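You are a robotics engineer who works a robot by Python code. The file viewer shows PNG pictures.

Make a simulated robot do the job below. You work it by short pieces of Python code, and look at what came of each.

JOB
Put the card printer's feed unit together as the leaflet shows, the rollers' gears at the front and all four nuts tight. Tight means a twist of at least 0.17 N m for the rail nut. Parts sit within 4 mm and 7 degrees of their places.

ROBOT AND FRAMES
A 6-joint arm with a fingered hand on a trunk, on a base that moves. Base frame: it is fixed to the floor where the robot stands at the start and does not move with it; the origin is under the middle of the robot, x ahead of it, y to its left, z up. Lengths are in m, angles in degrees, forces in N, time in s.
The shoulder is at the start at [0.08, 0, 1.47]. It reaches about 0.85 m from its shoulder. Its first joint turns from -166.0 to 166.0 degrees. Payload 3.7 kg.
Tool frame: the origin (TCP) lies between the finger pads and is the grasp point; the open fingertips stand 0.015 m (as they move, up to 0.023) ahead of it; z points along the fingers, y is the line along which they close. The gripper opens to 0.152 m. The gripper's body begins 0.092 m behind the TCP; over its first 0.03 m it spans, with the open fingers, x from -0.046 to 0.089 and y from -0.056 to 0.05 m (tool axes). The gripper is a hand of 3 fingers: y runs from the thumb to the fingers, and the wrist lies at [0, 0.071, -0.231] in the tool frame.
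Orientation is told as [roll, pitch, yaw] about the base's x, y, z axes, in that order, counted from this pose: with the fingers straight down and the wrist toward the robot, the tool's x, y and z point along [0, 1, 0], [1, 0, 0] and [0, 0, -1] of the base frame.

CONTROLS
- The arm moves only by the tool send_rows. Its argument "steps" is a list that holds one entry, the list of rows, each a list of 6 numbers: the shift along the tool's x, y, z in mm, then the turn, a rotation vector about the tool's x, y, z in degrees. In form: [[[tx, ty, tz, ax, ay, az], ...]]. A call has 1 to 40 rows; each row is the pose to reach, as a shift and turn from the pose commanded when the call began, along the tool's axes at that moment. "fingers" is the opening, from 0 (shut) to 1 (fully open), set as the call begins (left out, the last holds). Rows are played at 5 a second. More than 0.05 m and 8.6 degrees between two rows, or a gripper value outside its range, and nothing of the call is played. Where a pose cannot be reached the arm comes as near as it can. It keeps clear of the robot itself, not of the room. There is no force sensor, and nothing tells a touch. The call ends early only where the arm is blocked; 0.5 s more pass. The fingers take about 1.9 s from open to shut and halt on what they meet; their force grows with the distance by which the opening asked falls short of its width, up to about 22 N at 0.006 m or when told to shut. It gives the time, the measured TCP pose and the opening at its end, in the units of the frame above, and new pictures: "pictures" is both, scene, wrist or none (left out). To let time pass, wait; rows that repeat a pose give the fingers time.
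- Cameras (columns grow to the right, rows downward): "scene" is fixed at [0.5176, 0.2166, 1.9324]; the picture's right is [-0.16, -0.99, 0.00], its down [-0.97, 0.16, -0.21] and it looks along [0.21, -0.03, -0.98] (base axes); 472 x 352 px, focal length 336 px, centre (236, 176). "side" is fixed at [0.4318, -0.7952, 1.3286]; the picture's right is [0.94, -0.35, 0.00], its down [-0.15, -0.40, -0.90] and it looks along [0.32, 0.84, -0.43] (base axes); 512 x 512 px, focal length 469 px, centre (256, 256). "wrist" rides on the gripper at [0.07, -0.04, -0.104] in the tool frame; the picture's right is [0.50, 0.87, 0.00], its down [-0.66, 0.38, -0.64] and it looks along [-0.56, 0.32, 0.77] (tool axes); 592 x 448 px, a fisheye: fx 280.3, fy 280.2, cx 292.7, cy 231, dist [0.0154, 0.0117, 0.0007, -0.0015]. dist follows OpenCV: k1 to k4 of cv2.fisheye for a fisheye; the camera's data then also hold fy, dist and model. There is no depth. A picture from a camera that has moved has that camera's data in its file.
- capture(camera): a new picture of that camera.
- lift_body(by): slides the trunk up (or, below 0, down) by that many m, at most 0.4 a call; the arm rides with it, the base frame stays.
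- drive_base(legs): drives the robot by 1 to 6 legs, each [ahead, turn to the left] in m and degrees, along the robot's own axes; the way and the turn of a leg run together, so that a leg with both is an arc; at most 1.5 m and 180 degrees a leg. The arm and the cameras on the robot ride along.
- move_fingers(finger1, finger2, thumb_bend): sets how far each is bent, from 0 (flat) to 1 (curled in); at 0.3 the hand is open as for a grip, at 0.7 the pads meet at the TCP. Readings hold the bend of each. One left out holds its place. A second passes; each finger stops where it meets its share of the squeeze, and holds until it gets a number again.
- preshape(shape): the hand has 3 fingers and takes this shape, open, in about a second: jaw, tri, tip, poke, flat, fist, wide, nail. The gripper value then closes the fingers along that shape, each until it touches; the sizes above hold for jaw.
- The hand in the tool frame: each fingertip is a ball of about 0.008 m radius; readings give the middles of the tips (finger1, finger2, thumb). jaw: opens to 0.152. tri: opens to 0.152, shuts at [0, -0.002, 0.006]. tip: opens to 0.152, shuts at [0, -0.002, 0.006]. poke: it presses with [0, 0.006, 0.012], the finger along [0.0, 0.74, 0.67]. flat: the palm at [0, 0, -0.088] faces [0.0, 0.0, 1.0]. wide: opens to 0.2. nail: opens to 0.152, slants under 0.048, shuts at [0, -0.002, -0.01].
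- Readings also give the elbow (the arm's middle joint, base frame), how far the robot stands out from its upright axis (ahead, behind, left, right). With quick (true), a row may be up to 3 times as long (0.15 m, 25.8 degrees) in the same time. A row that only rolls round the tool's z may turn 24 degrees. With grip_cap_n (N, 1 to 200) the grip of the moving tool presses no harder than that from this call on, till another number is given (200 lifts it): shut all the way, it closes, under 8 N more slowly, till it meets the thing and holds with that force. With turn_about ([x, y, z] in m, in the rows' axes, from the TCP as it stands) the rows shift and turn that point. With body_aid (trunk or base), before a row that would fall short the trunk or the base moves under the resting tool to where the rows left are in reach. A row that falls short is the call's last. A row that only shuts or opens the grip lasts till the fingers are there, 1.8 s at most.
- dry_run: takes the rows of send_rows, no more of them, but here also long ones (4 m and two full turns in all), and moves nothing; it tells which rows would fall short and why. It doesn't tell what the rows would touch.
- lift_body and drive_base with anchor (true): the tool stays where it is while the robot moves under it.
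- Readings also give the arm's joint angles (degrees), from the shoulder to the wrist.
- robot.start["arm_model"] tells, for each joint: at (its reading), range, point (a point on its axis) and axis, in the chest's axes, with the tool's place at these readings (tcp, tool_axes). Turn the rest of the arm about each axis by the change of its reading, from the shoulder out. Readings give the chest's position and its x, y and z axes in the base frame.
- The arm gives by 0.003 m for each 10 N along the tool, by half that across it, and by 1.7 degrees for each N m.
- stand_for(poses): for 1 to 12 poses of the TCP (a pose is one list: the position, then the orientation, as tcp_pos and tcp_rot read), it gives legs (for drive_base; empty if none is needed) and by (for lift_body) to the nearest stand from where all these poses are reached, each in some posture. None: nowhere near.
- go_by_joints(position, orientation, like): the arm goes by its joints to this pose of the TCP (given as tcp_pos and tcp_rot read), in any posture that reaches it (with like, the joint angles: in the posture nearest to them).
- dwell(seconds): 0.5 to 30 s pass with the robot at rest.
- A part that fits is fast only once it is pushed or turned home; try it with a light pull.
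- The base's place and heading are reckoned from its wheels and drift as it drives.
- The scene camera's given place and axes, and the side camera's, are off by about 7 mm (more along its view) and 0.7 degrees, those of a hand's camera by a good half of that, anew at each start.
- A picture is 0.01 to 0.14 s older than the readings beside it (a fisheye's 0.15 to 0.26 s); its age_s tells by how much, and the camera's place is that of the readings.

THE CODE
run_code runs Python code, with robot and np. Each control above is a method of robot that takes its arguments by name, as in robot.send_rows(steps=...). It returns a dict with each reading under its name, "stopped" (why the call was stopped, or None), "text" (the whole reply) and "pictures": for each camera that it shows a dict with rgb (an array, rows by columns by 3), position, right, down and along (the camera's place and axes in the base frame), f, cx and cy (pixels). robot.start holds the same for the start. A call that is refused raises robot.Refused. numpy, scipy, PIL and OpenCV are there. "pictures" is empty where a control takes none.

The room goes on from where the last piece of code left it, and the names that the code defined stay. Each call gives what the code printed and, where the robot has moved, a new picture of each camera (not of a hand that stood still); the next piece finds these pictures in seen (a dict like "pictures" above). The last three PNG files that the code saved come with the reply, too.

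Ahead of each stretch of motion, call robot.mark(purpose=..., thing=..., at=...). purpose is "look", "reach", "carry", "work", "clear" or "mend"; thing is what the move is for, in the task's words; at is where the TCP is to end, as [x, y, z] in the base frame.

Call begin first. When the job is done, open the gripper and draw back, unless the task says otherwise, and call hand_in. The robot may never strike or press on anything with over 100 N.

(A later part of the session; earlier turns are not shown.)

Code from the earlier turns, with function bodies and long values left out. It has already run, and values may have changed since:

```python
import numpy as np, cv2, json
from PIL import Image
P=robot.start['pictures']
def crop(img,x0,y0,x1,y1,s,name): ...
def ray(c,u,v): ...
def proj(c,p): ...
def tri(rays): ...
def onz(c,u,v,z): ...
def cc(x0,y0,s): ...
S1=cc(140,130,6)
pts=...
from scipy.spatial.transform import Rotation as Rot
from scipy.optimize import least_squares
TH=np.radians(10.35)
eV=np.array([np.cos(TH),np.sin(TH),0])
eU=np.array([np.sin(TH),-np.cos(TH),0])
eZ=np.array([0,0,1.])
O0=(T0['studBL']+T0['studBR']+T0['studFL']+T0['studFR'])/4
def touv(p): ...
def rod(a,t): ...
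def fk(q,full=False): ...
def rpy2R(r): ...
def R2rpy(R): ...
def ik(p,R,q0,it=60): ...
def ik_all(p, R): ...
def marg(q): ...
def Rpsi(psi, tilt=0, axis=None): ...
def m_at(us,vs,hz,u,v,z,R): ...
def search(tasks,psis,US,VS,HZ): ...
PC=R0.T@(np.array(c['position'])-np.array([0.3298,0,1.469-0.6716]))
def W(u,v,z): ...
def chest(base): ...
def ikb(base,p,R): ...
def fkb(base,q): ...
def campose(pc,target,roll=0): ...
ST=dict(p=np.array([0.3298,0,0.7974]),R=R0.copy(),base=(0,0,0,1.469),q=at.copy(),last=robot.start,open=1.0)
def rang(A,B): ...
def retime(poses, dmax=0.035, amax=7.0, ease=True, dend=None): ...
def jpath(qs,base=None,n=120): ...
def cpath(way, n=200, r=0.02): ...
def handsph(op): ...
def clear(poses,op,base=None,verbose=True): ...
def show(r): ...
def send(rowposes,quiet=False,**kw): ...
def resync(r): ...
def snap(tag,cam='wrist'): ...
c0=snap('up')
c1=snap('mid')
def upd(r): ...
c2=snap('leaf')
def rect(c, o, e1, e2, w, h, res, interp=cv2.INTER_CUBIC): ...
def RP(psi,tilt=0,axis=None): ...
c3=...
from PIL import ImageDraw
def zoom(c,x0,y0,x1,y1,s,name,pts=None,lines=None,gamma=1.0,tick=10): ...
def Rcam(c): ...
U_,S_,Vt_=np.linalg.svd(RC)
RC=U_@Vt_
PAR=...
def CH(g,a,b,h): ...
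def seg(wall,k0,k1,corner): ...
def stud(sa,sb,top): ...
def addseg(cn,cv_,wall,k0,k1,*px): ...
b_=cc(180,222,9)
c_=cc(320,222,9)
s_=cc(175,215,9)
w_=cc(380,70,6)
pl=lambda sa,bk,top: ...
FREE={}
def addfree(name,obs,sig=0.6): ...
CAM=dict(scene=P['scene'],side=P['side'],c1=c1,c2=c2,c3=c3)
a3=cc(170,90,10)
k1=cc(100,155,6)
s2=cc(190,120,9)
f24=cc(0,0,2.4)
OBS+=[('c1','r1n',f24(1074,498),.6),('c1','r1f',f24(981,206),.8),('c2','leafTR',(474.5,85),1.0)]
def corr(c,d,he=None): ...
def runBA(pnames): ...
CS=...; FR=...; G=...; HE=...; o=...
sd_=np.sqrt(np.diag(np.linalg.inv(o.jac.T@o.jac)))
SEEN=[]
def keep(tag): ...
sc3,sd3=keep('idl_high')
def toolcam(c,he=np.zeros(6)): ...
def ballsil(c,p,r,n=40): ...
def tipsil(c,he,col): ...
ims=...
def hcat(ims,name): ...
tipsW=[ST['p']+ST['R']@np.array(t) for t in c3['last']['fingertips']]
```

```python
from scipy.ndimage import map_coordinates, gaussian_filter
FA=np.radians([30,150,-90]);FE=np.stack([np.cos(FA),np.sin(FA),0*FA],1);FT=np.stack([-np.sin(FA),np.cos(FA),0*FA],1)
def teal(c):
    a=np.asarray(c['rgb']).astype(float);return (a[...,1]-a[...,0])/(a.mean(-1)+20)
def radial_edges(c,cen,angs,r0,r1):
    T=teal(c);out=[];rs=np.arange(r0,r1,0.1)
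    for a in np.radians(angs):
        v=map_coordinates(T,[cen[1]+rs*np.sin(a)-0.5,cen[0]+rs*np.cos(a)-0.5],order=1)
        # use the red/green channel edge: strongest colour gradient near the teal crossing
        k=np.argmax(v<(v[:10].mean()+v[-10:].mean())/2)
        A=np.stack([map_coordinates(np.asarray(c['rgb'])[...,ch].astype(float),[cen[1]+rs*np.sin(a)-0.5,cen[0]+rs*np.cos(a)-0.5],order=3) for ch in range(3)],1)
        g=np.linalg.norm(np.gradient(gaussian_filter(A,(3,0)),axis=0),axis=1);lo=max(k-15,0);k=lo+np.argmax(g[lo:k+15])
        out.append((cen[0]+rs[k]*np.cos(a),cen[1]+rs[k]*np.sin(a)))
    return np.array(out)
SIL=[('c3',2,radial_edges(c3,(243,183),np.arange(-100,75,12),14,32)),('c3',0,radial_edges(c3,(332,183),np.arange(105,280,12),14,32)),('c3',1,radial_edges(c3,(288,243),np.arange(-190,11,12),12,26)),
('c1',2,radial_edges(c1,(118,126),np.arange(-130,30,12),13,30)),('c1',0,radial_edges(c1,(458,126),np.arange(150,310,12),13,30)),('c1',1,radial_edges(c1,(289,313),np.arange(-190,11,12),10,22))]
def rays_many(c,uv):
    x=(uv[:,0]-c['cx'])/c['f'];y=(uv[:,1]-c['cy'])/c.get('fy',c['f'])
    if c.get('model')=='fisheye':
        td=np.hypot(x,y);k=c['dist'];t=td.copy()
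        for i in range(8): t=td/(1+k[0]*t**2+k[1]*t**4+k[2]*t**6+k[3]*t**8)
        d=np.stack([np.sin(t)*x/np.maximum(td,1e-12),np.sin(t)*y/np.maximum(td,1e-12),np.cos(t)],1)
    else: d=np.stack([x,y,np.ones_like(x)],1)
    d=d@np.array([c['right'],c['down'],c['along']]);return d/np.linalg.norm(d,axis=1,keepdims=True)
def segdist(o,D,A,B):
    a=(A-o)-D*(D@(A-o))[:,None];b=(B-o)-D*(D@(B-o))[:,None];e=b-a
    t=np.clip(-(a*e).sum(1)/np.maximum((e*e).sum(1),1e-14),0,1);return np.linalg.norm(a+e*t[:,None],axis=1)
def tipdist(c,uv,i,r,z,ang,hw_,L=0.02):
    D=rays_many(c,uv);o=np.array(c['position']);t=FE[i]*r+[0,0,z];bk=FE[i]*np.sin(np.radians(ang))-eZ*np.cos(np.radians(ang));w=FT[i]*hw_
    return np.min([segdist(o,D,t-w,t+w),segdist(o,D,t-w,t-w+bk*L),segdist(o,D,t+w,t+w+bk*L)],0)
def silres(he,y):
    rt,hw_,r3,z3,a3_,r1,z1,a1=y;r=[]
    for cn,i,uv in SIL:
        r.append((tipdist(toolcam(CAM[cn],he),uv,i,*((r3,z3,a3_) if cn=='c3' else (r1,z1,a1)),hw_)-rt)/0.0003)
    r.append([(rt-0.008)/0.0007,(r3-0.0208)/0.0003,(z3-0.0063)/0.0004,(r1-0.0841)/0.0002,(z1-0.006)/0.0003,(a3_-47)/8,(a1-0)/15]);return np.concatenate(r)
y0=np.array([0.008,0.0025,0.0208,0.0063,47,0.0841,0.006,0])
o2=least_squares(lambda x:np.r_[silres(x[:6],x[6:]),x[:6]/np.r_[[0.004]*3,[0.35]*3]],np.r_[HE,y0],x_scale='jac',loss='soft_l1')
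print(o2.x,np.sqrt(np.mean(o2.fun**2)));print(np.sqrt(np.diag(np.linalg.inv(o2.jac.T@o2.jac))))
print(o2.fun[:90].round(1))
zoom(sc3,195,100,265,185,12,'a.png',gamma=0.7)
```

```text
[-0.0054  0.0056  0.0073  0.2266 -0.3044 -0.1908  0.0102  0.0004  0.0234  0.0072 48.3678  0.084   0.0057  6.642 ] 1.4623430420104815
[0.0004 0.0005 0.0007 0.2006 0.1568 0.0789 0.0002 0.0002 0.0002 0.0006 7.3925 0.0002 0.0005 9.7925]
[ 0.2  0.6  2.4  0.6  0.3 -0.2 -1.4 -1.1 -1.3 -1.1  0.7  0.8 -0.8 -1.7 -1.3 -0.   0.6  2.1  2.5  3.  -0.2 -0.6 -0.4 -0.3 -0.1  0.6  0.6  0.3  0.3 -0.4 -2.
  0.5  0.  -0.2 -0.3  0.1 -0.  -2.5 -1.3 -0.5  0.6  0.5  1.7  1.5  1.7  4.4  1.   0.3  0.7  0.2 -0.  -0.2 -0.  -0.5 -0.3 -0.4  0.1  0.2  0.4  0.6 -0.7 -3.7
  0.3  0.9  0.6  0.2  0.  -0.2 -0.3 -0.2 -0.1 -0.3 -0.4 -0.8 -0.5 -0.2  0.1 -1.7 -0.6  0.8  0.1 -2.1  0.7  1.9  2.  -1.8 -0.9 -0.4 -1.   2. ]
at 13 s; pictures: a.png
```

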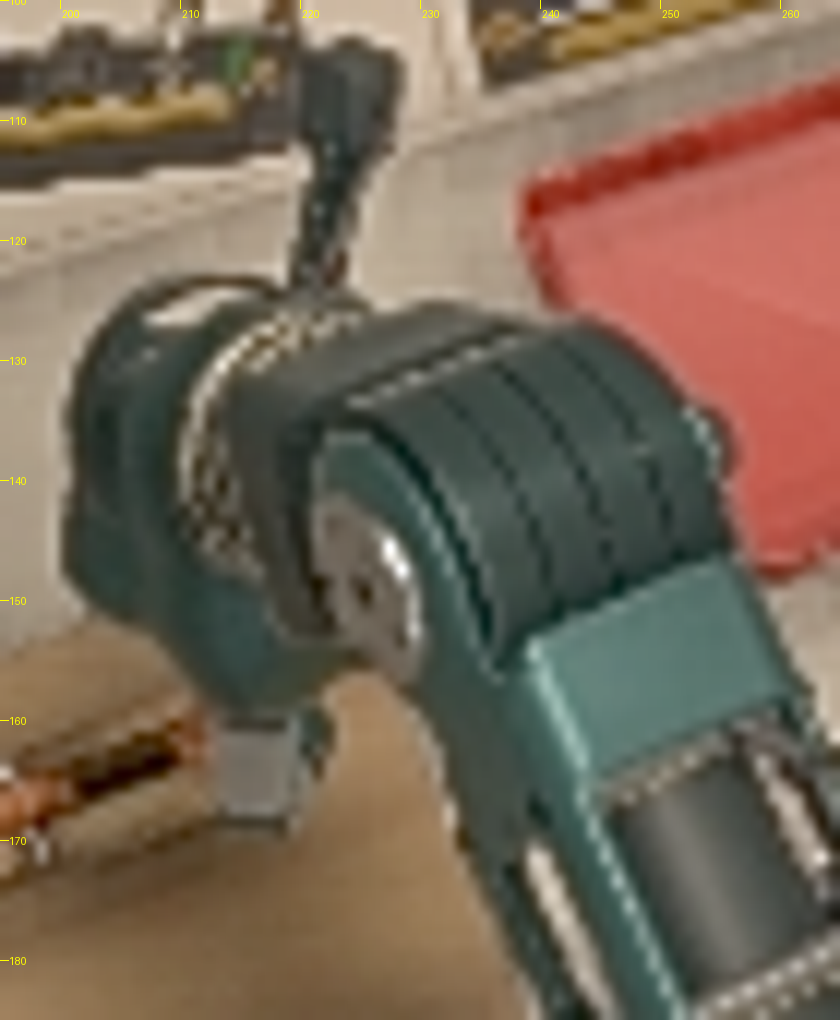

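```python
def toolpose(c,d):
    R=Rcam(c)@RC.T;p=np.array(c['position'])-R@PC
    return p+d[:3],Rot.from_rotvec(np.radians(d[3:])).as_matrix()@R
TOBS=[('side','c3',FE[1]*0.0212+[0,0,0.0063],(231,187.5),0.5),('side','c3',FE[0]*0.0212+[0,0,0.0063],(245.5,190.3),0.7),
      ('side','c1',FE[1]*0.0841+[0,0,0.006],(205.5,206),1.0),('side','c1',FE[0]*0.0841+[0,0,0.006],(251,152),1.0),
      ('side','c2',FE[1]*0.0841+[0,0,0.006],(311,184.5),1.0),('side','c2',FE[0]*0.0841+[0,0,0.006],(338,134.5),1.0),('side','c2',FE[2]*0.0841+[0,0,0.006],(297,122),1.0),
      ('scene','c1',FE[2]*0.0841+[0,0,0.006],(274.5,169.5),1.0),('scene','c1',FE[0]*0.0841+[0,0,0.006],(329.5,147.5),1.0),
      ('scene','c2',FE[2]*0.0841+[0,0,0.006],(214.5,88),1.0),('scene','c2',FE[0]*0.0841+[0,0,0.006],(267,68),1.0)]
def runBA(pnames,usesil=True,x0=None):
    cn=list(CAM);fn=list(FREE)
    x0=np.r_[HE,np.zeros(6*len(cn)),[G[k] for k in pnames],np.ravel([FREE[k] for k in fn]),y0]
    def un(x):
        he=x[:6];ds={k:x[6+6*i:12+6*i] for i,k in enumerate(cn)};cs={k:corr(CAM[k],ds[k],he if CAM[k].get('model') else None) for k in cn}
        j=6+6*len(cn);g=dict(G);g.update(zip(pnames,x[j:j+len(pnames)]));fr=dict(zip(fn,x[j+len(pnames):-8].reshape(-1,3)))
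        return he,cs,g,fr,ds
    def res(x):
        he,cs,g,fr,ds=un(x);r=[he/np.r_[[0.005]*3,[0.35]*3]]
        for k in cn: r.append(ds[k]/(np.r_[[0.0006]*3,[0.12]*3] if CAM[k].get('model') else np.r_[[0.009]*3,[0.7]*3]))
        P3=np.array([fr[f] if isinstance(f,str) else f(g) for k,f,uv,s in OBS]);ks=np.array([k for k,*_ in OBS]);UV=np.array([ob[2] for ob in OBS]);SG=np.array([ob[3] for ob in OBS])
        e=np.zeros((len(OBS),2))
        for k in cn:
            m=ks==k
            if m.any(): e[m]=(proj(cs[k],P3[m])-UV[m])/SG[m,None]
        r.append(e.ravel())
        for k,w,t,uv,s in TOBS:
            p,R=toolpose(CAM[w],ds[w]);r.append((proj(cs[k],p+R@t)[0]-uv)/s)
        r.append(silres(he,x[-8:])*(0.3 if usesil else 0.01))
        return np.concatenate(r)
    o=least_squares(res,x0,loss='soft_l1',f_scale=2,x_scale='jac');return o,un(o.x)
PN=['cu','cv','cth','z0','p','hw','bw','t','wt','bo1','bo2','ao','sx','hs','pa','pb','la','lb0','lb1','hp']
for us in (False,True):
    o,(HE,CS,G,FR,DS)=runBA(PN,us)
    print('rms',np.sqrt(np.mean(o.fun**2)),'HE',HE,o.x[-8:]);print(np.array(list(DS.values())));print({k:round(float(v),4) for k,v in G.items()})
    sd_=np.sqrt(np.diag(np.linalg.inv(o.jac.T@o.jac)));print(sd_[:6],sd_[36:42])
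    for k in ('boardBR','irF_B','irF_F','irB_B','irB_F','axF'): print(k,touv(FR[k]))
for k,w,t,uv,s in TOBS:
    p,R=toolpose(CAM[w],DS[w]);print(k,w,(proj(CS[k],p+R@t)[0]-uv).round(1))
```

```text
rms 0.8091878149225478 HE [-0.0041  0.0042  0.0032  0.1355  0.0007 -0.1481] [ 0.0091  0.0017  0.0228  0.0067 70.7953  0.0853  0.0055 34.2604]
[[-0.002   0.007   0.0126  0.9365 -0.023  -0.6638]
 [-0.0074 -0.0111 -0.0061 -0.0524  0.0737 -0.8571]
 [ 0.0005  0.0003 -0.0002  0.0147 -0.0454 -0.0613]
 [-0.0002 -0.0001 -0.0001  0.0383  0.0471 -0.0093]
 [-0.0003 -0.0002  0.0002  0.094  -0.0301  0.1145]]
{'cu': -0.0107, 'cv': 0.0093, 'cth': -0.5553, 'z0': 0.8542, 'p': 0.056, 'hw': 0.0465, 'bw': 0.0381, 't': 0.0077, 'wt': 0.0109, 'wb': 0.006, 'nd': 0.009, 'bo1': -0.0563, 'bo2': -0.0657, 'ao': 0.1298, 'sx': 0.145, 'hs': 0.0672, 'pa': 0.0107, 'pb': 0.0072, 'la': 0.1595, 'lb0': -0.0688, 'lb1': 0.0485, 'hp': 0.0065}
[0.0012 0.0014 0.0012 0.1383 0.1349 0.153 ] [0.0016 0.001  0.1633 0.0015 0.0002 0.001 ]
boardBR [-0.2079  0.2011 -0.0217]
irF_B [-0.2334  0.1429  0.006 ]
irF_F [-0.2331  0.1362  0.005 ]
irB_B [-0.2338  0.1653  0.0064]
irB_F [-0.2335  0.1583  0.0056]
axF [-0.2538  0.1345 -0.0009]
rms 0.8425633603758598 HE [-0.0049  0.0048  0.0042  0.1661 -0.0351 -0.2088] [ 0.0095  0.0011  0.0229  0.0063 60.9241  0.0849  0.0051 21.5557]
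[[-0.0017  0.006   0.0112  0.9804 -0.0115 -0.5887]
 [-0.0061 -0.0102 -0.0064 -0.0632  0.1174 -0.8091]
 [ 0.0003  0.0006 -0.0001  0.0568 -0.0421 -0.0474]
 [-0.0003 -0.0001 -0.0002  0.0389  0.0466 -0.0109]
 [-0.0001 -0.0005  0.0003  0.0446 -0.0408  0.1508]]
{'cu': -0.011, 'cv': 0.0094, 'cth': -0.4742, 'z0': 0.8538, 'p': 0.0559, 'hw': 0.0465, 'bw': 0.038, 't': 0.0077, 'wt': 0.0109, 'wb': 0.006, 'nd': 0.009, 'bo1': -0.0562, 'bo2': -0.0655, 'ao': 0.1294, 'sx': 0.1446, 'hs': 0.0672, 'pa': 0.0106, 'pb': 0.0072, 'la': 0.1591, 'lb0': -0.0687, 'lb1': 0.0485, 'hp': 0.0066}
[0.0006 0.0004 0.0009 0.1212 0.1227 0.1018] [0.0007 0.0007 0.1298 0.0013 0.0002 0.001 ]
boardBR [-0.208   0.2003 -0.0219]
irF_B [-0.2332  0.1423  0.0057]
irF_F [-0.233   0.1356  0.0047]
irB_B [-0.2336  0.1646  0.0063]
irB_F [-0.2333  0.1577  0.0054]
axF [-0.2535  0.1339 -0.0012]
side c3 [ 1.5 -0.6]
side c3 [ 0.1 -1.3]
side c1 [0.4 0.6]
side c1 [-0.2  0.5]
side c2 [ 0.8 -1.2]
side c2 [-0.  0.]
side c2 [0.7 1.9]
scene c1 [-0.  -2.4]
scene c1 [-0.8  0.3]
scene c2 [ 0.2 -1. ]
scene c2 [-0.9  1.7]
at 13 s; pictures: none, as the robot has not moved
```

```python
O0=CH(G,0.,0.,0.);TH=TH+np.radians(G['cth']);G.update(cu=0.,cv=0.,cth=0.)
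eV=np.array([np.cos(TH),np.sin(TH),0]);eU=np.array([np.sin(TH),-np.cos(TH),0])
print(O0,np.degrees(TH))
def B(u,v,h): return O0+np.multiply.outer(u,eU)+np.multiply.outer(v,eV)+np.multiply.outer(h,eZ)   # bench coordinates, h above the bench
for k in FR: FREE[k]=FR[k];print(k,touv(FR[k]))
def at_h(c,uv,h): return touv(onz(c,*uv,O0[2]+h))
for nm,uv in dict(fB=(1102,408),fF=(1152,470),bB=(940,170),bF=(995,240),b2B=(660,348),b2F=(712,420),b1B=(778,268),b1F=(835,340),f1B=(955,505),f1F=(1000,575),f2F=(912,610),b3B=(118,738),b3F=(165,805)).items(): print(nm,at_h(CS['c3'],a3(*uv),0.0275))
for nm,uv in dict(axB=(733,290),axF=(945,582),gL=(700,550),gR=(995,335),ax2B=(183,680)).items(): print(nm,at_h(CS['c3'],a3(*uv),0.022))
def ortho(c,u0,u1,v0,v1,h,res=0.0001,gamma=0.8,step=0.005,marks=None):
    im=rect(c,B(u0,v1,h),eU,-eV,u1-u0,v1-v0,res);im=Image.fromarray((255*(im/255.)**gamma).astype(np.uint8));d=ImageDraw.Draw(im)
    for u in np.arange(np.ceil(u0/step)*step,u1,step): x=(u-u0)/res;d.line([(x,0),(x,8)],fill=(255,255,0));d.text((x+2,8),'%.0f'%(u*1000),fill=(255,255,0))
    for v in np.arange(np.ceil(v0/step)*step,v1,step): y=(v1-v)/res;d.line([(0,y),(8,y)],fill=(255,255,0));d.text((9,y-5),'%.0f'%(v*1000),fill=(255,255,0))
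    for u,v in marks or []:
        X,Y=(u-u0)/res,(v1-v)/res;d.line([(X-7,Y),(X+7,Y)],fill=(255,0,255));d.line([(X,Y-7),(X,Y+7)],fill=(255,0,255))
    return im
hcat([ortho(CS['c3'],-0.275,-0.21,0.115,0.165,0.0275),ortho(CS['c1'],-0.275,-0.21,0.115,0.165,0.0275)],'a.png')
```

```text
[0.7105 0.0001 0.8538] 9.875764411653114
boardBR [-0.1986  0.1893  0.0003]
irF_B [-0.2234  0.1311  0.0279]
irF_F [-0.223   0.1243  0.027 ]
irB_B [-0.224   0.1533  0.0285]
irB_F [-0.2236  0.1464  0.0276]
axF [-0.2436  0.1225  0.021 ]
nutA [ 0.1953 -0.0254  0.0084]
nutB [ 0.2903 -0.0451  0.0085]
r1n [0.2045 0.1088 0.0046]
r1f [0.206  0.3988 0.0031]
r2n [0.2872 0.009  0.0042]
r2f [0.4009 0.2761 0.0034]
cvn [0.2543 0.0272 0.0074]
cvf [0.2539 0.251  0.0074]
leafTR [0.0894 0.4358 0.26  ]
nutD [0.0733 0.1819 0.008 ]
nutC [ 0.384  -0.0348  0.0071]
fB [-0.2235  0.1309  0.0275]
fF [-0.2228  0.1246  0.0275]
bB [-0.2242  0.1531  0.0275]
bF [-0.2236  0.1464  0.0275]
b2B [-0.2498  0.1523  0.0275]
b2F [-0.2497  0.1453  0.0275]
b1B [-0.2386  0.1529  0.0275]
b1F [-0.2381  0.1458  0.0275]
f1B [-0.2374  0.1297  0.0275]
f1F [-0.2375  0.1228  0.0275]
f2F [-0.2451  0.1238  0.0275]
b3B [-0.3091  0.1497  0.0275]
b3F [-0.3098  0.1425  0.0275]
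axB [-0.2442  0.1523  0.022 ]
axF [-0.2433  0.1228  0.022 ]
gL [-0.2588  0.1353  0.022 ]
gR [-0.2288  0.1387  0.022 ]
ax2B [-0.3039  0.1497  0.022 ]
at 13 s; pictures: a.png
```

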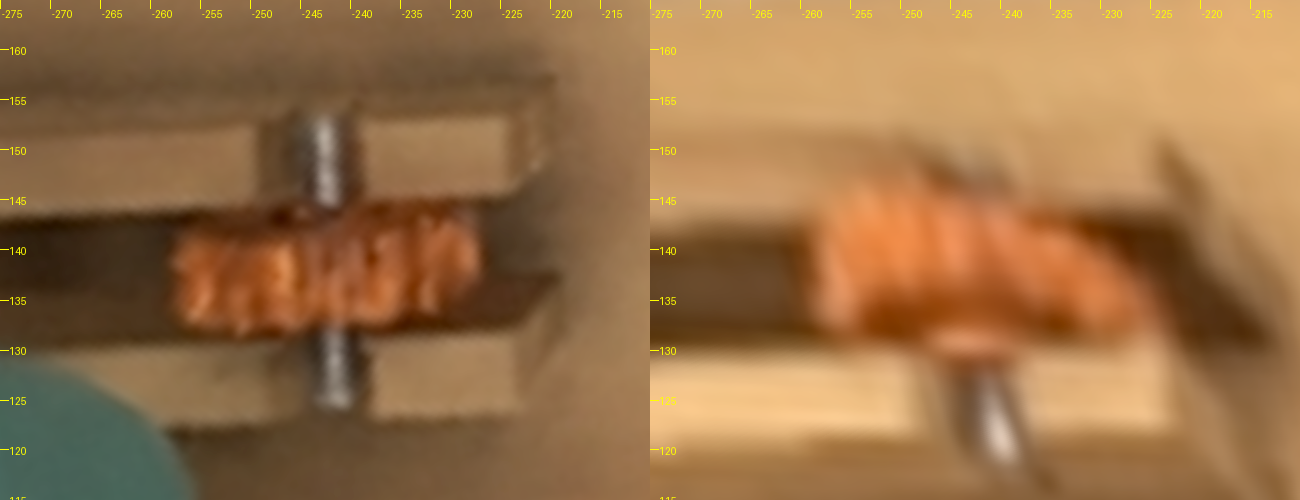

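```python
def hc(c): return corr(c,np.zeros(6),HE)
def RP(psi,tilt=0,axis=None):
    R=rpy2R([0,0,psi+np.degrees(TH)])
    if tilt: R=rod(eV if axis is None else axis,np.radians(tilt))@R
    return R
BOX=dict(bench=([-0.485,-0.1,-0.9],[1,0.49,0]),wall=([-1,-2,-1],[-0.492,2,2]),back=([-1,0.49,-1],[2,1,2]),chassis=([-0.16,-0.069,0],[0.16,0.049,0.068]),
 rack=([-0.475,-0.07,0],[-0.185,0.04,0.042]),irack=([-0.445,0.11,0],[-0.22,0.155,0.037]),head=([-0.43,0.21,0],[-0.345,0.275,0.04]),tray=([-0.115,0.1,0],[0.047,0.245,0.033]))
def go(way,dmax=0.035,amax=7.0,r=0.02,ease=True,check=True,**kw):
    path=cpath([(ST['p'],ST['R'])]+way,r=r)
    if callable(dmax): dmax=np.array([dmax(p) for p,R in path[1:]])
    rows=retime(path,dmax,amax,ease)
    if check:
        qs=clear(rows,kw.get('fingers',ST['open']),verbose=False)
        assert np.isfinite(qs).all() and min(marg(q) for q in qs)>1.0,(qs[np.argmin([marg(q) if np.isfinite(q).all() else -99 for q in qs])])
    return send(rows,**kw)
def tcp_for(ptW,R,off): return ptW-R@off
PINCH=-FE[0]*0.0072+np.array([0,0,0.0063])
Rg=RP(-150+2.6);pg=tcp_for(B(-0.2437,0.1378,0.0338),Rg,PINCH)
robot.mark(purpose='reach',thing='first idler gear',at=pg.tolist())
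r=go([(pg+0.022*eZ,Rg)],dmax=0.025,fingers=0.125,grip_cap_n=6)
print(r['fingertips'])
c4=snap('idl_low');sc4,sd4=keep('idl_low')
print((np.array(c4['position'])-ST['p']-ST['R']@PC)*1000)
zoom(c4,150,110,400,290,5,'a.png',gamma=0.8)
zoom(sd4,205,185,270,240,12,'b.png',gamma=0.7)
```

```text
t 14.5 stop None err [-0.7 -2.8  1.6] rot 0.31 open 0.0203 bend [0.65, 0.65, 0.65] q [3.5, 33.3, 0.0, 51.9, 21.3, -49.9, 146.0] hz 1.4698
[[0.0147, 0.0089, 0.0056], [-0.0153, 0.009, 0.0062], [0.0005, -0.0178, 0.0057]]
[ 0.1541 -2.3315 -1.4775]
at 14 s; pictures: scene, wrist, side, a.png, b.png
```

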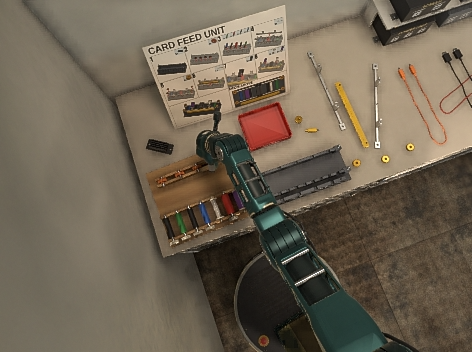

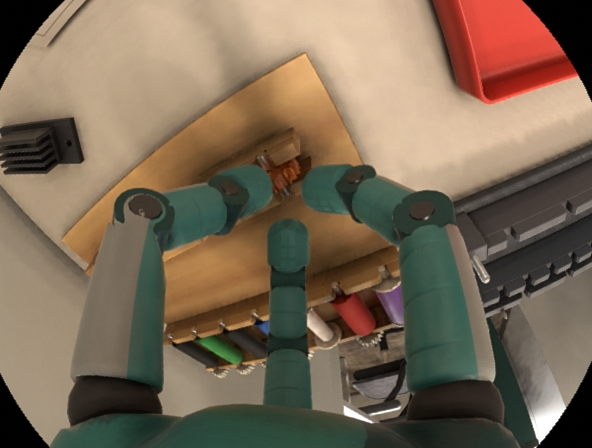

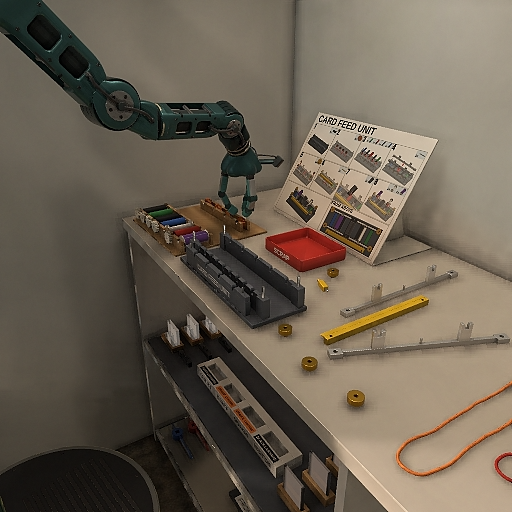

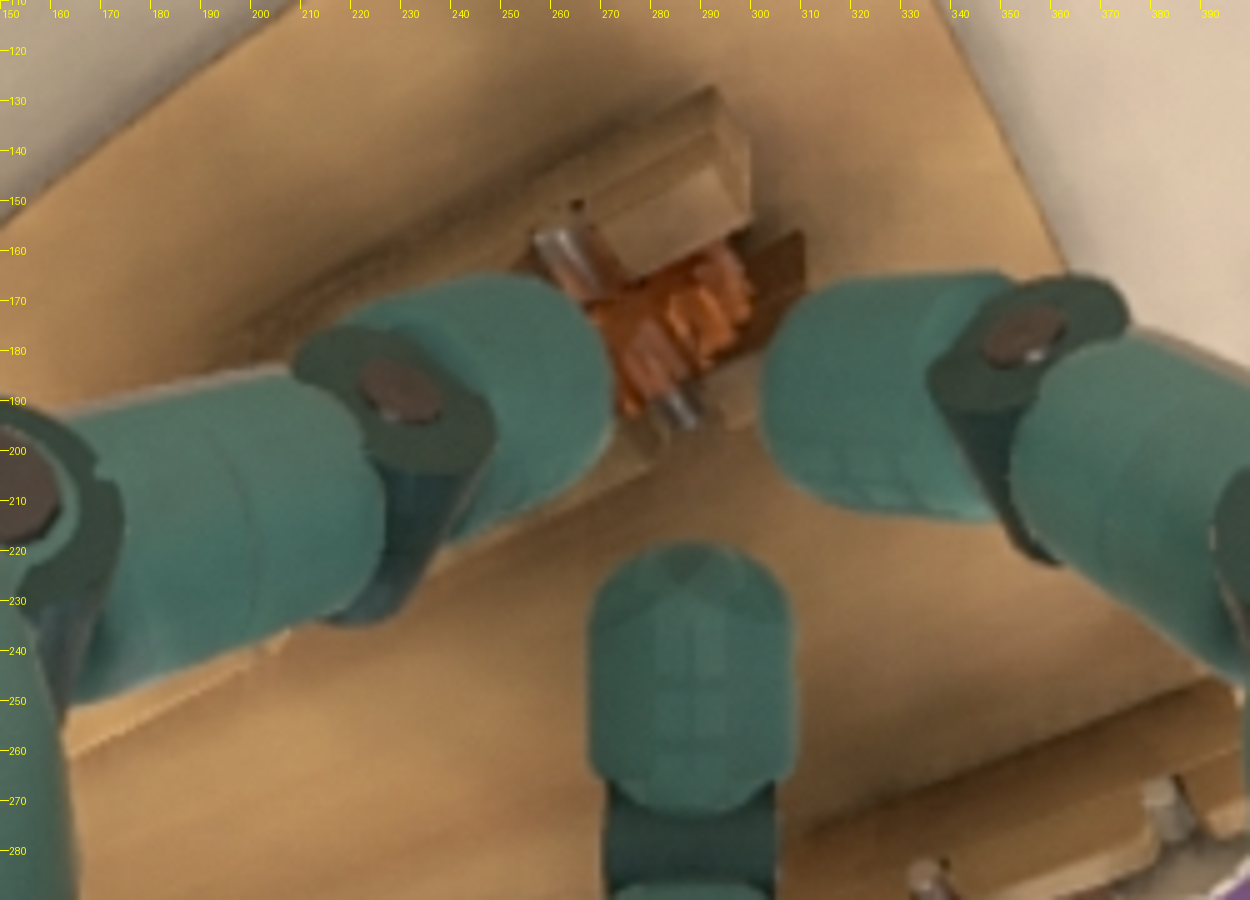

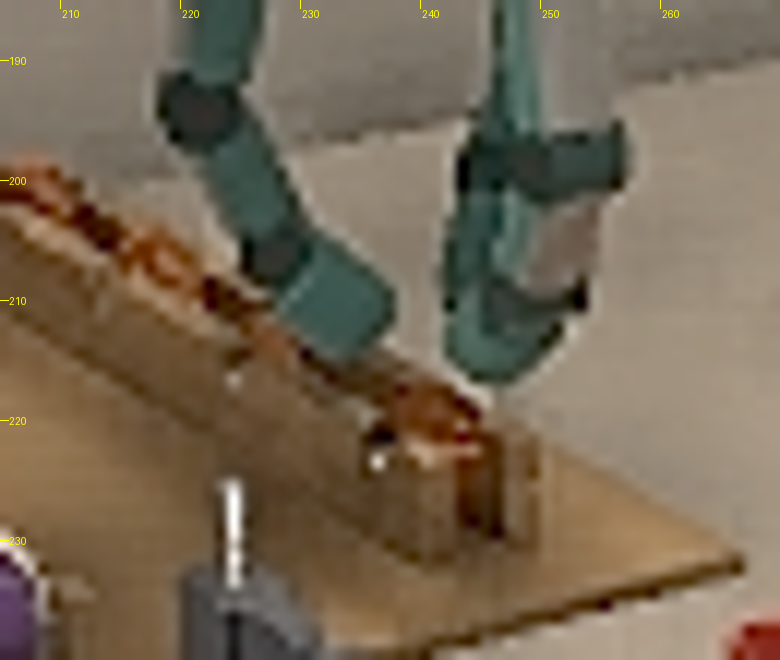

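```python
def fingerpts(i,r):
    b=0.3+(0.084-r)/0.19;x=b-0.3
    th=np.radians([25-48.5*x,20-132*x,15-191*x]);Ls=[0.055,0.036,0.020]
    P_=[np.array([0.042,-0.094])]
    for t,L in zip(th,Ls): P_.append(P_[-1]+L*np.array([np.sin(t),np.cos(t)]))
    P_=np.array(P_);P_[:,0]+=(r-P_[-1,0])*np.array([0,.5,.8,1]);return P_[:,:1]*FE[i]+P_[:,1:]*eZ
def handmask(c,uv,margin=0.0135):
    tc=toolcam(c,HE);D=rays_many(tc,uv);o=tc['position'];m=uv[:,1]>395
    m|=np.hypot(uv[:,0]-c['cx'],uv[:,1]-c['cy'])>312
    for i,t in enumerate(c['last']['fingertips']):
        Q=fingerpts(i,np.hypot(t[0],t[1]))
        for k in range(3): m|=segdist(o,D,Q[k],Q[k+1])<(margin if k<2 else margin-0.002)
    return m
class Frame:
    def __init__(s,u,v,th,h=0):
        t=np.radians(th);s.o=B(u,v,h);s.M=np.array([eU*np.cos(t)+eV*np.sin(t),eV*np.cos(t)-eU*np.sin(t),eZ])
    def __call__(s,*p): return s.o+np.array(p)@s.M
class Model:
    def __init__(s): s.E=[];s.Bx=[]
    def box(s,F,a0,a1,b0,b1,h0,h1,top=True,vert=False,bottom=False):
        s.Bx.append((F,np.array([min(a0,a1),min(b0,b1),h0]),np.array([max(a0,a1),max(b0,b1),h1])))
        C=[(a0,b0),(a1,b0),(a1,b1),(a0,b1)]
        for i in range(4):
            if top: s.E.append((F(*C[i],h1),F(*C[(i+1)%4],h1)))
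            if bottom: s.E.append((F(*C[i],h0),F(*C[(i+1)%4],h0)))
            if vert: s.E.append((F(*C[i],h0),F(*C[i],h1)))
    def wall(s,F,a0,a1,b0,b1,h0,h1,notches,wt,wb,nd,foot=True):
        s.box(F,a0,a1,b0,b1,h0,h1-nd,top=False)
        xs=[a0]+[x for n in notches for x in (n-wt/2,n+wt/2)]+[a1]
        for i in range(0,len(xs),2): s.box(F,xs[i],xs[i+1],b0,b1,h1-nd,h1)
        if foot:
            for b in (b0,b1): s.E.append((F(a0,b,h0),F(a1,b,h0)))
def chassis(g,m=None):
    m=m or Model();F=Frame(g['cu'],g['cv'],g['cth'],g['dz']);p=g['p']
    m.box(F,-g['la'],g['la'],g['lb0'],g['lb1'],0,g['hp'])
    ai=g['sx']-g['pa'];kw=(g['wt'],g['wb'],g['nd'])
    m.wall(F,-ai,ai,g['bw']-g['t']/2,g['bw']+g['t']/2,g['hp'],g['hw'],np.arange(-2,3)*p,*kw)
    m.wall(F,-ai,ai,-g['bw']-g['t']/2,-g['bw']+g['t']/2,g['hp'],g['hw'],np.arange(-4,5)*p/2,*kw)
    m.wall(F,-g['ao'],g['ao'],g['bo2'],g['bo1'],g['hp'],g['hw'],np.arange(-3,4,2)*p/2,*kw)
    for sa in (-1,1):
        for sb in (-1,1): m.box(F,sa*g['sx']-g['pa'],sa*g['sx']+g['pa'],sb*g['bw']-g['pb'],sb*g['bw']+g['pb'],g['hp'],g['hw'],vert=True)
    return m
def irack(g,m=None):
    m=m or Model();F=Frame(g['ru'],g['rv'],g['rth'],g['dz'])
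    for sb in (-1,1): m.wall(F,-3*g['rp']-g['re'],g['re'],sb*g['rg'],sb*(g['rg']+g['rt']),g['bh'],g['rh'],-np.arange(3,-1,-1)*g['rp'],g['wt'],g['wb'],g['nd'],foot=False)
    m.box(F,g['ba0'],g['ba1'],g['bb0'],g['bb1'],0,g['bh'])
    return m
def occl(m,o,Pts):
    hid=np.zeros(len(Pts),bool)
    for F,lo,hi in m.Bx:
        oo=F.M@(o-F.o);pp=(Pts-F.o)@F.M.T;d=pp-oo;d[np.abs(d)<1e-9]=1e-9
        t0=(lo+0.0003-oo)/d;t1=(hi-0.0003-oo)/d;tn=np.minimum(t0,t1).max(1);tf=np.maximum(t0,t1).min(1)
        hid|=(tn<tf)&(tn<1-1e-4)&(tf>0)
    return hid
def samples(m,c,step=3.0):
    I=[];Tt=[];E=np.array(m.E);A,Bq=E[:,0],E[:,1];Lp=np.linalg.norm(proj(c,A)-proj(c,Bq),axis=1)
    for i,L in enumerate(Lp):
        n=int(min(L,400)/step)
        if L<3.5: continue
        n=max(n,1);t=(np.arange(n)+0.5)/n;t=t[(t*L>1.2)&((1-t)*L>1.2)];I+= [i]*len(t);Tt+=list(t)
    I=np.array(I);Tt=np.array(Tt);Pts=A[I]+(Bq-A)[I]*Tt[:,None];uv=proj(c,Pts);H,Wd=c['rgb'].shape[:2]
    ok=(uv[:,0]>5)&(uv[:,0]<Wd-5)&(uv[:,1]>5)&(uv[:,1]<H-5)&~occl(m,np.array(c['position']),Pts)&((Pts-c['position'])@c['along']>0)
    if c.get('model'): ok&=~handmask(c,uv)
    tg=proj(c,Pts+(Bq-A)[I]*1e-3)-uv;tg/=np.linalg.norm(tg,axis=1,keepdims=True)+1e-12
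    return I[ok],Tt[ok],uv[ok],np.stack([-tg[ok,1],tg[ok,0]],1)
def match(c,uv,n,Rpx,thr=4.0):
    if '_f' not in c: c['_f']=[np.sqrt(np.asarray(c['rgb'])[...,k].astype(float)*255+200) for k in range(3)]
    s=np.arange(-Rpx-1,Rpx+1.01,0.25);tg=np.stack([n[:,1],-n[:,0]],1);V=0
    for w in (-1,0,1):
        Q=uv[:,None]+n[:,None]*s[None,:,None]+w*tg[:,None]-0.5
        V=V+np.stack([map_coordinates(f,[Q[...,1],Q[...,0]],order=1,mode='nearest') for f in c['_f']],-1)/3
    g=np.linalg.norm(V[:,4:]-V[:,:-4],axis=-1)/np.sqrt(3);s=s[2:-2]
    pk=np.zeros_like(g,bool);pk[:,1:-1]=(g[:,1:-1]>=g[:,:-2])&(g[:,1:-1]>g[:,2:])
    sc=np.where(pk&(g>thr),g**0.5*np.exp(-0.5*(s/(0.7*Rpx))**2),0);k=sc.argmax(1);ok=sc.max(1)>0;k=np.clip(k,1,len(s)-2);r=np.arange(len(k))
    a,b,d=g[r,k-1],g[r,k],g[r,k+1];off=s[k]+0.25*0.5*(a-d)/np.minimum(a-2*b+d,-1e-6)
    return uv+n*off[:,None],ok
def efit(pics,build,pn,g,he=None,fit_he=False,Rs=(3,2,1.5,1.2),sp=0.001,sr=0.15,pri=None,extra=None,verbose=True):
    g=dict(g);he=(HE if he is None else he).copy();ds=np.array([c.get('d',np.zeros(6)) for c in pics],float).reshape(-1,6);g0=dict(g);he0=he.copy()
    cam=lambda c,d,he:corr(c,d,he if c.get('model') else None)
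    for Rp in Rs:
        m=build(g);M=[]
        for c,d in zip(pics,ds):
            cc_=cam(c,d,he);I,Tt,uv,n=samples(m,cc_);q,ok=match(c,uv,n,Rp);M.append((I[ok],Tt[ok],q[ok],n[ok]))
        def un(x):
            gg=dict(g);gg.update(zip(pn,x[:len(pn)]));return gg,x[len(pn):len(pn)+6*len(pics)].reshape(-1,6),(x[-6:] if fit_he else he)
        cache={}
        def res(x):
            gg,dd,h=un(x);key=x[:len(pn)].tobytes()
            if key not in cache: cache[key]=np.array(build(gg).E)
            E=cache[key];r=[]
            for c,d,(I,Tt,q,n) in zip(pics,dd,M):
                r.append(((proj(cam(c,d,h),E[I,0]+(E[I,1]-E[I,0])*Tt[:,None])-q)*n).sum(1)/0.35 if len(I) else np.zeros(0))
            r=np.concatenate(r);r=np.sign(r)*np.sqrt(2*np.log1p(r*r/2))*0.5
            pr=[(dd[i]-c.get('d0',0))/(np.r_[[sp]*3,[sr]*3] if c.get('model') else np.r_[[0.009]*3,[0.7]*3]) for i,c in enumerate(pics)]
            pr.append([(gg[k]-g0[k])/(pri or {}).get(k,2 if k.endswith('th') else 0.004) for k in pn])
            if fit_he: pr.append(silres(h,YS)*0.3);pr.append(h/np.r_[[0.005]*3,[0.35]*3])
            if extra: pr.append(extra(gg,dd,h))
            return np.concatenate([r]+pr)
        x0=np.r_[[g[k] for k in pn],ds.ravel(),he if fit_he else []]
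        o=least_squares(res,x0,x_scale='jac',max_nfev=12);g,ds,he=un(o.x)
    for c,d,(I,Tt,q,n) in zip(pics,ds,M):
        c['d']=d.copy();E=np.array(build(g).E);e=((proj(cam(c,d,he),E[I,0]+(E[I,1]-E[I,0])*Tt[:,None])-q)*n).sum(1) if len(I) else np.zeros(1)
        if verbose: print(c.get('tag'),'n',len(I),'mad %.2f'%np.median(np.abs(e)),'d',(d[:3]*1000).round(1),d[3:].round(2))
    return g,he
def cf(c): return corr(c,c.get('d',np.zeros(6)),HE if c.get('model') else None)
def over(c,m,step=1.0):
    return samples(m,cf(c),step)[2]
def dots(im,uv,x0,y0,s,col=(0,255,255)):
    d=ImageDraw.Draw(im)
    for u,v in uv: d.point([((u-x0)*s,(v-y0)*s),((u-x0)*s+1,(v-y0)*s)],fill=col)
    return im
YS=o.x[-8:].copy()
G.update(dz=0.,ru=-0.2437,rv=0.1378,rth=2.6,rp=0.060,re=0.020,rg=0.0075,rt=0.007,rh=0.0275,bh=0.003,ba0=-0.225,ba1=0.0475,bb0=-0.205,bb1=0.049)
c1['d']=DS['c1'];c3['d']=DS['c3']
both=lambda g:irack(g,chassis(g))
import time;t0=time.time()
efit([c4],both,[],G,Rs=(5,3,2));print(time.time()-t0)
im=zoom(c4,0,0,592,448,2.5,None,tick=0);dots(im,over(c4,both(G)),0,0,2.5).save('a.png')
```

```text
idl_low n 482 mad 0.24 d [-1.7 -0.4  1.3] [0.06 0.14 0.26]
0.27996301651000977
at 14 s; pictures: a.png
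```

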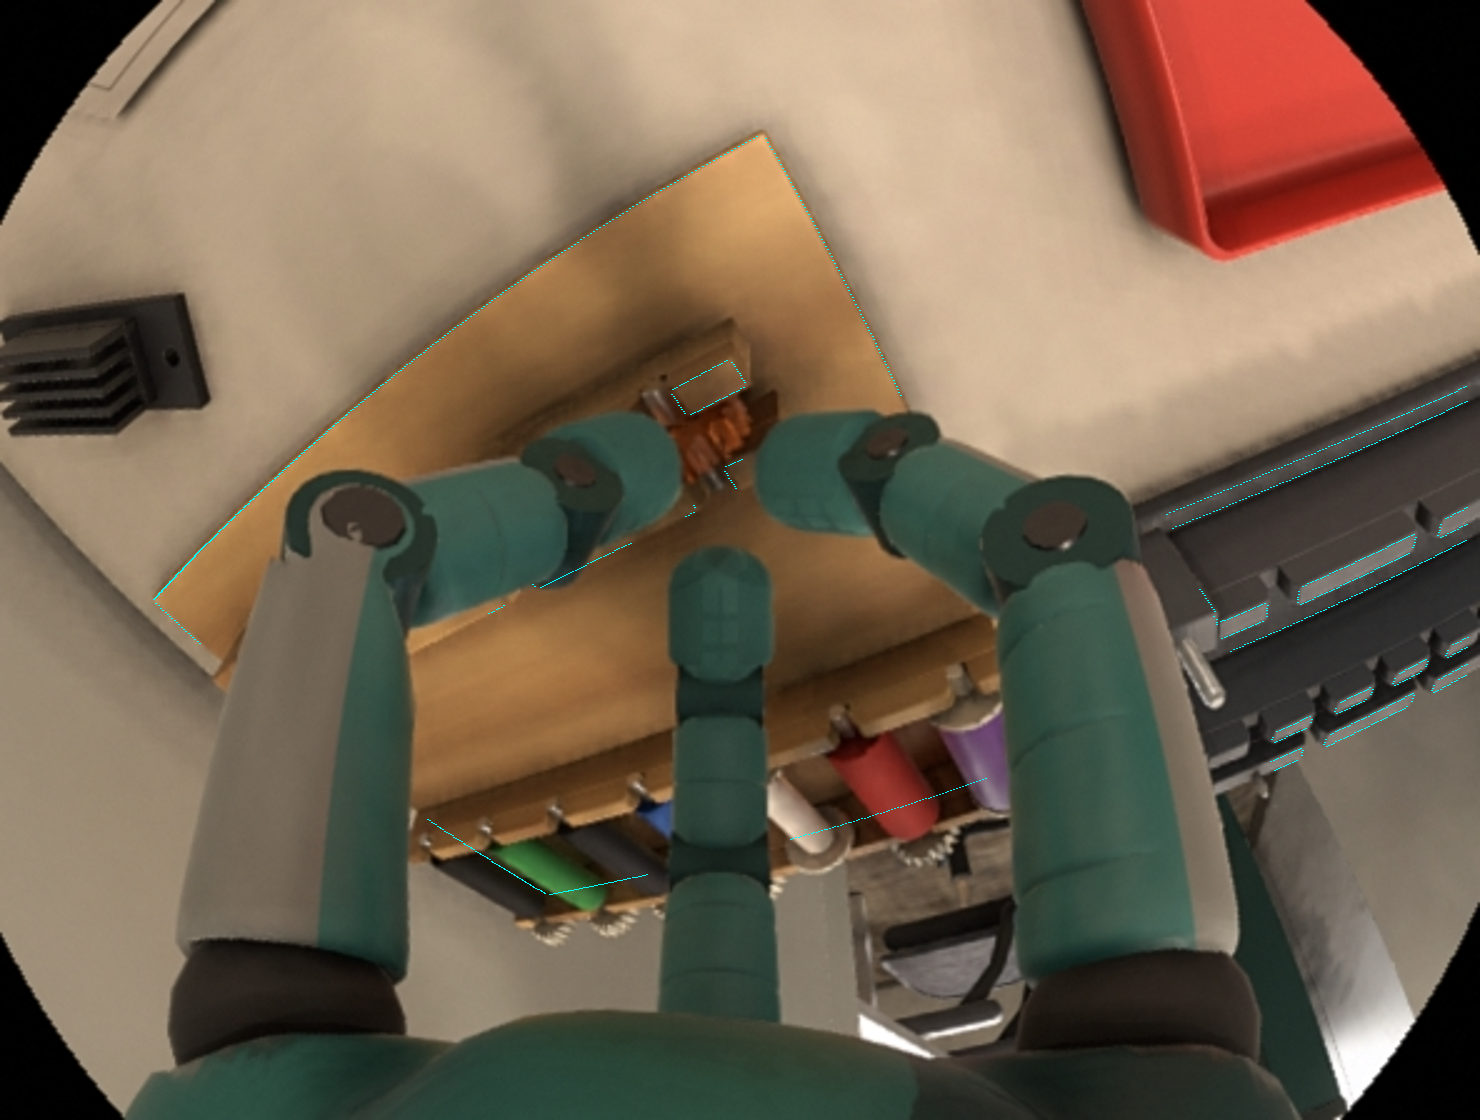

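```python
def rrack(g,m=None):
    m=m or Model();F=Frame(g['ru'],g['rv'],g['rth'],g['dz'])
    ns=g['qa']-np.arange(6,-1,-1)*g['qp']
    for sb in (-1,1): m.wall(F,ns[0]-g['qe'],ns[-1]+g['qe'],g['qb']+sb*g['bw']-g['rt']/2,g['qb']+sb*g['bw']+g['rt']/2,g['bh'],g['qh'],ns,g['wt'],g['wb'],g['nd'],foot=False)
    m.box(F,ns[0]-0.01,ns[-1]+0.013,g['qb']-0.03,g['qb']+0.03,0.01,g['qh']+0.003,top=False)
    return m
G.update(qa=0.030,qp=0.040,qe=0.016,qb=-0.150,qh=0.0275)
hcat([ortho(cf(c1),-0.29,-0.17,-0.08,0.05,0.0275,res=0.0002,step=0.01),ortho(cf(c3),-0.29,-0.17,-0.08,0.05,0.0275,res=0.0002,step=0.01)],'a.png')
ortho(cf(c3),-0.49,-0.17,-0.08,0.05,0.0275,res=0.00025,step=0.01).save('b.png')
```

```text
at 14 s; pictures: a.png, b.png
```

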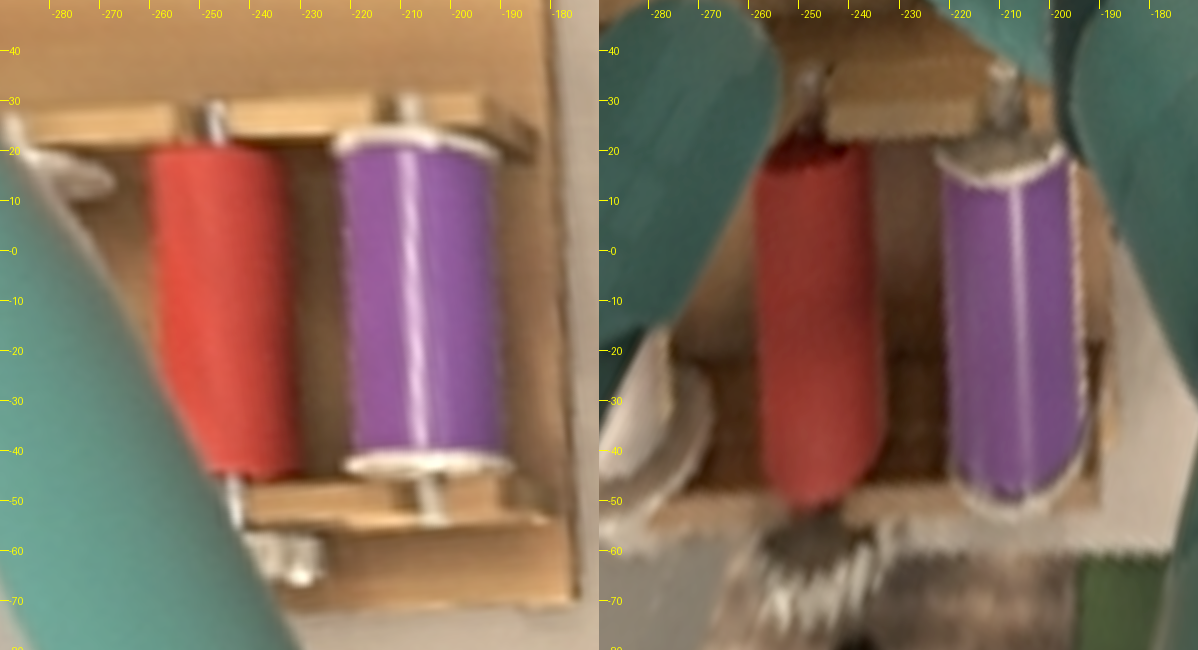

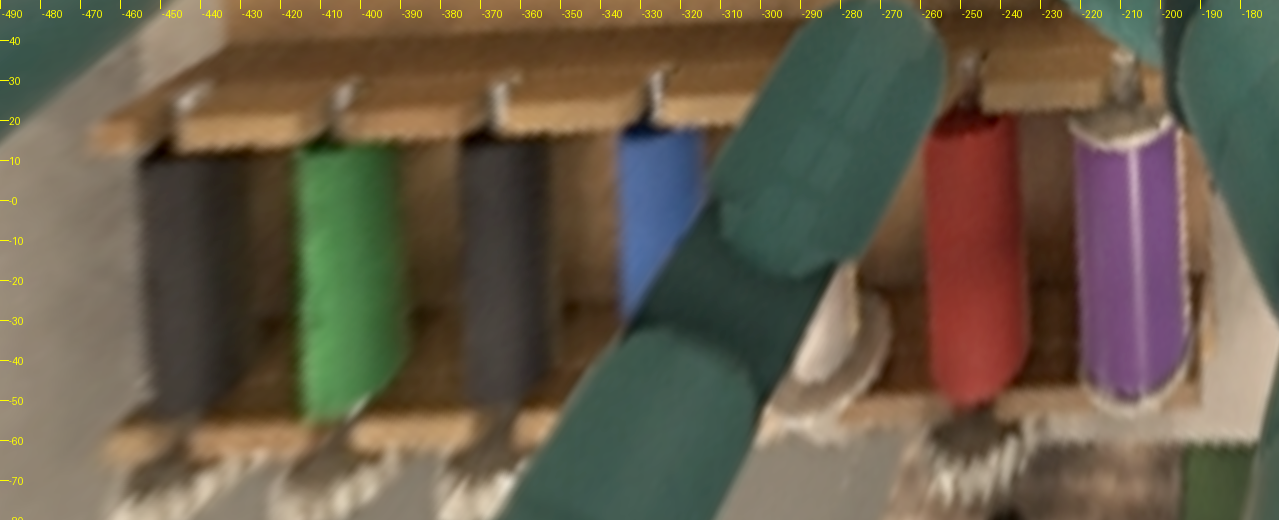

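```python
G.update(qa=0.029,qb=-0.1505)
def scene_model(g): return rrack(g,irack(g,chassis(g)))
def setprior(c):
    p,R=toolpose(c,np.zeros(6));c['d0']=0.5*np.r_[c['cp']-p,np.degrees(Rot.from_matrix(c['cR']@R.T).as_rotvec())]
for c in (c1,c3,c4): setprior(c)
def avgpic(cam,n=6):
    L=[robot.capture(camera=cam)['pictures'][cam] for i in range(n)];c=dict(L[0]);c['rgb']=np.mean([l['rgb'] for l in L],0).round().astype(np.uint8);return c
sideS=dict(P['side']);sideS['d']=DS['side'];sideS['d0']=DS['side'];sideS['tag']='side';sceneS=dict(P['scene']);sceneS['d']=DS['scene'];sceneS['d0']=DS['scene'];sceneS['tag']='scene'
pn=['cu','cv','cth','dz','hw','t','wt','bo1','bo2','ao','pa','pb','la','lb0','lb1','hp','ru','rv','rth','re','rg','rt','rh','ba0','ba1','bb0','bb1','qa','qb','qh','qe','bw','sx','p','bh']
t0=time.time()
G2,HE2=efit([c1,c3,c4,sideS,sceneS],scene_model,pn,G,fit_he=True,Rs=(2.5,1.5,1.2),sp=0.0007,sr=0.12)
print(time.time()-t0,HE,HE2);print({k:round(float(G2[k]),4) for k in pn})
HE=HE2;G=G2
def tool(c): return toolpose(c,c['d'])
def RK(): return Frame(G['ru'],G['rv'],G['rth'],G['dz'])
def inF(F,p): return (np.array(p)-F.o)@F.M.T
for c in (c1,c3,c4):
    p,R=tool(c);print('true-cmd',(p-c['cp'])*1000,np.degrees(Rot.from_matrix(R@c['cR'].T).as_rotvec()))
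p,R=tool(c4);print('pinch in rack frame',inF(RK(),p+R@PINCH)*1000,[inF(RK(),p+R@np.array(t))*1000 for t in c4['last']['fingertips']])
im=zoom(c4,220,110,340,230,8,None,gamma=0.8);dots(im,over(c4,scene_model(G)),220,110,8).save('a.png')
```

```text
mid n 807 mad 0.25 d [1.  1.3 0.5] [-0.05  0.23 -0.03]
idl_high n 718 mad 0.13 d [ 0.5  0.  -0.3] [-0.09 -0.12  0.07]
idl_low n 564 mad 0.14 d [-1.2  0.5  1. ] [-0.14  0.03  0.13]
side n 462 mad 0.17 d [ -8.1 -12.8  -0.8] [-0.32  0.18 -0.79]
scene n 532 mad 0.22 d [ 1.6  9.1 10.1] [ 0.81  0.18 -0.66]
15.07016134262085 [-0.0049  0.0048  0.0042  0.1661 -0.0351 -0.2088] [-0.0048  0.0046  0.005  -0.0357 -0.1832 -0.1837]
{'cu': -0.0001, 'cv': -0.0007, 'cth': -0.1573, 'dz': -0.001, 'hw': 0.0472, 't': 0.0081, 'wt': 0.011, 'bo1': -0.0559, 'bo2': -0.0666, 'ao': 0.1301, 'pa': 0.0108, 'pb': 0.0077, 'la': 0.1595, 'lb0': -0.0698, 'lb1': 0.0512, 'hp': 0.0081, 'ru': -0.2442, 'rv': 0.1374, 'rth': 2.4041, 're': 0.0197, 'rg': 0.007, 'rt': 0.0077, 'rh': 0.0261, 'ba0': -0.2273, 'ba1': 0.0471, 'bb0': -0.2087, 'bb1': 0.0494, 'qa': 0.0292, 'qb': -0.1499, 'qh': 0.0281, 'qe': 0.0163, 'bw': 0.0382, 'sx': 0.1447, 'p': 0.056, 'bh': 0.0006}
true-cmd [-0.1053 -0.5195 -0.5782] [ 0.0201  0.1852 -0.0467]
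true-cmd [ 0.5828 -0.191  -0.0497] [ 0.0658 -0.1661 -0.0392]
true-cmd [-0.7368 -1.1328 -0.5654] [ 0.0273 -0.1038 -0.1331]
pinch in rack frame [ 1.4466 -0.5366 56.187 ] [array([25.8276, -0.8688, 56.8845]), array([ -0.0867, -15.9827,  56.2582]), array([ 0.1625, 15.1261, 56.8164])]
at 14 s; pictures: a.png
```

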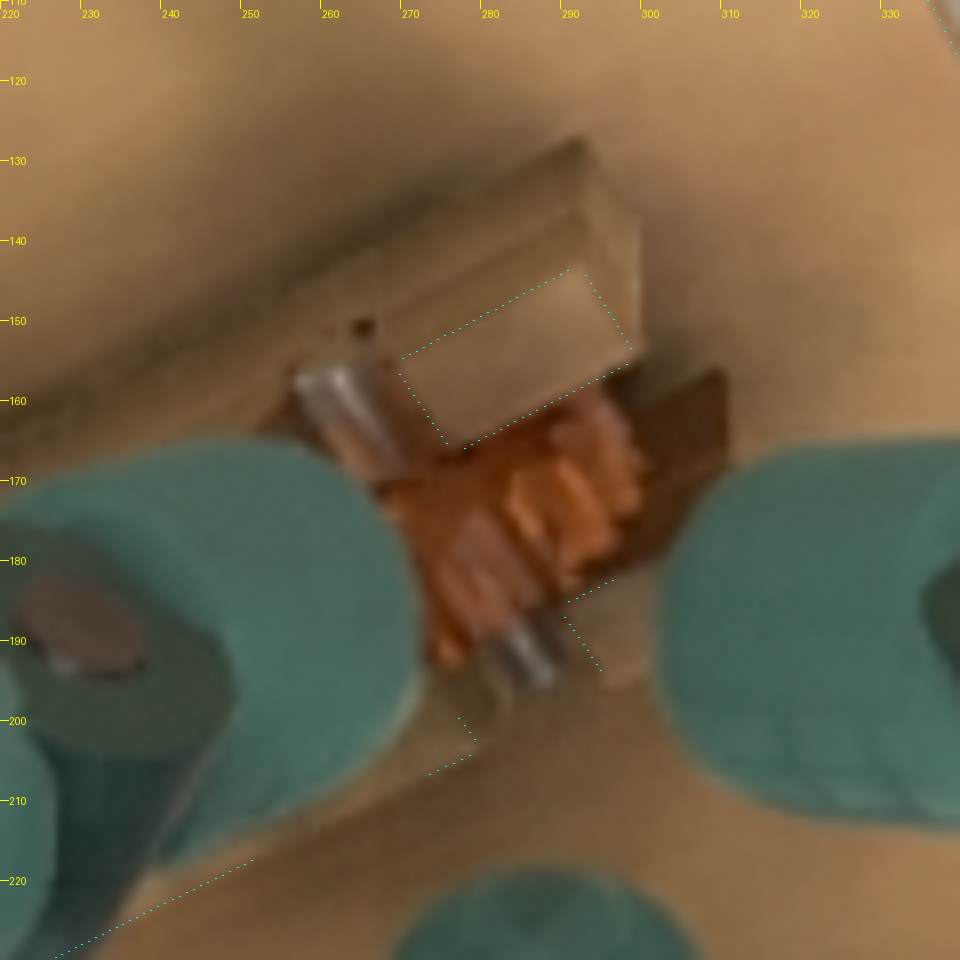

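```python
def rel(d,**kw): return go([(ST['p']+np.array(d),ST['R'])],**kw)
def look(tag,build=None,Rs=(3,2,1.2),n=3,verbose=True):
    c=snap(tag);L=[c['rgb'].astype(float)]+[robot.capture(camera='wrist')['pictures']['wrist']['rgb'].astype(float) for i in range(n-1)]
    c['rgb']=np.mean(L,0).round().astype(np.uint8)
    p,R=toolpose(c,np.zeros(6));c['d0']=0.7*np.r_[c['cp']-p,np.degrees(Rot.from_matrix(c['cR']@R.T).as_rotvec())];c['d']=c['d0'].copy()
    efit([c],build or scene_model,[],G,Rs=Rs,sp=0.001,sr=0.15,verbose=False)
    p,R=tool(c)
    if verbose: print(tag,'true-cmd uvh',(np.array([eU,eV,eZ])@(p-c['cp'])*1000).round(1),np.degrees(np.array([eU,eV,eZ])@Rot.from_matrix(R@c['cR'].T).as_rotvec()).round(2))
    return c
def tips(c,F): 
    p,R=tool(c);return np.array([inF(F,p+R@np.array(t))*1000 for t in c['last']['fingertips']]).round(1)
r=rel(np.array([-0.001,0.0005,-0.0238])@RK().M,dmax=0.008)
c5=look('idl1_down');print(r['fingertips']);print(tips(c5,RK()))
zoom(c5,200,130,380,290,6,'a.png',gamma=0.8)
```

```text
t 15.9 stop None err [ 0.6 -3.2  3.7] rot 0.5 open 0.0203 bend [0.65, 0.65, 0.65] q [3.4, 35.5, 0.0, 43.0, 23.8, -43.4, 142.5] hz 1.4703
idl1_down true-cmd uvh [ 0.8 -0.3  2.8] [ 0.26  0.12 -0.12]
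[[0.0147, 0.0089, 0.0056], [-0.0153, 0.009, 0.0062], [0.0005, -0.0168, 0.0062]]
[[ 24.7   0.3  36.4]
 [ -1.2 -14.8  35.8]
 [ -0.5  15.5  35.9]]
at 16 s; pictures: scene, wrist, side, a.png
```

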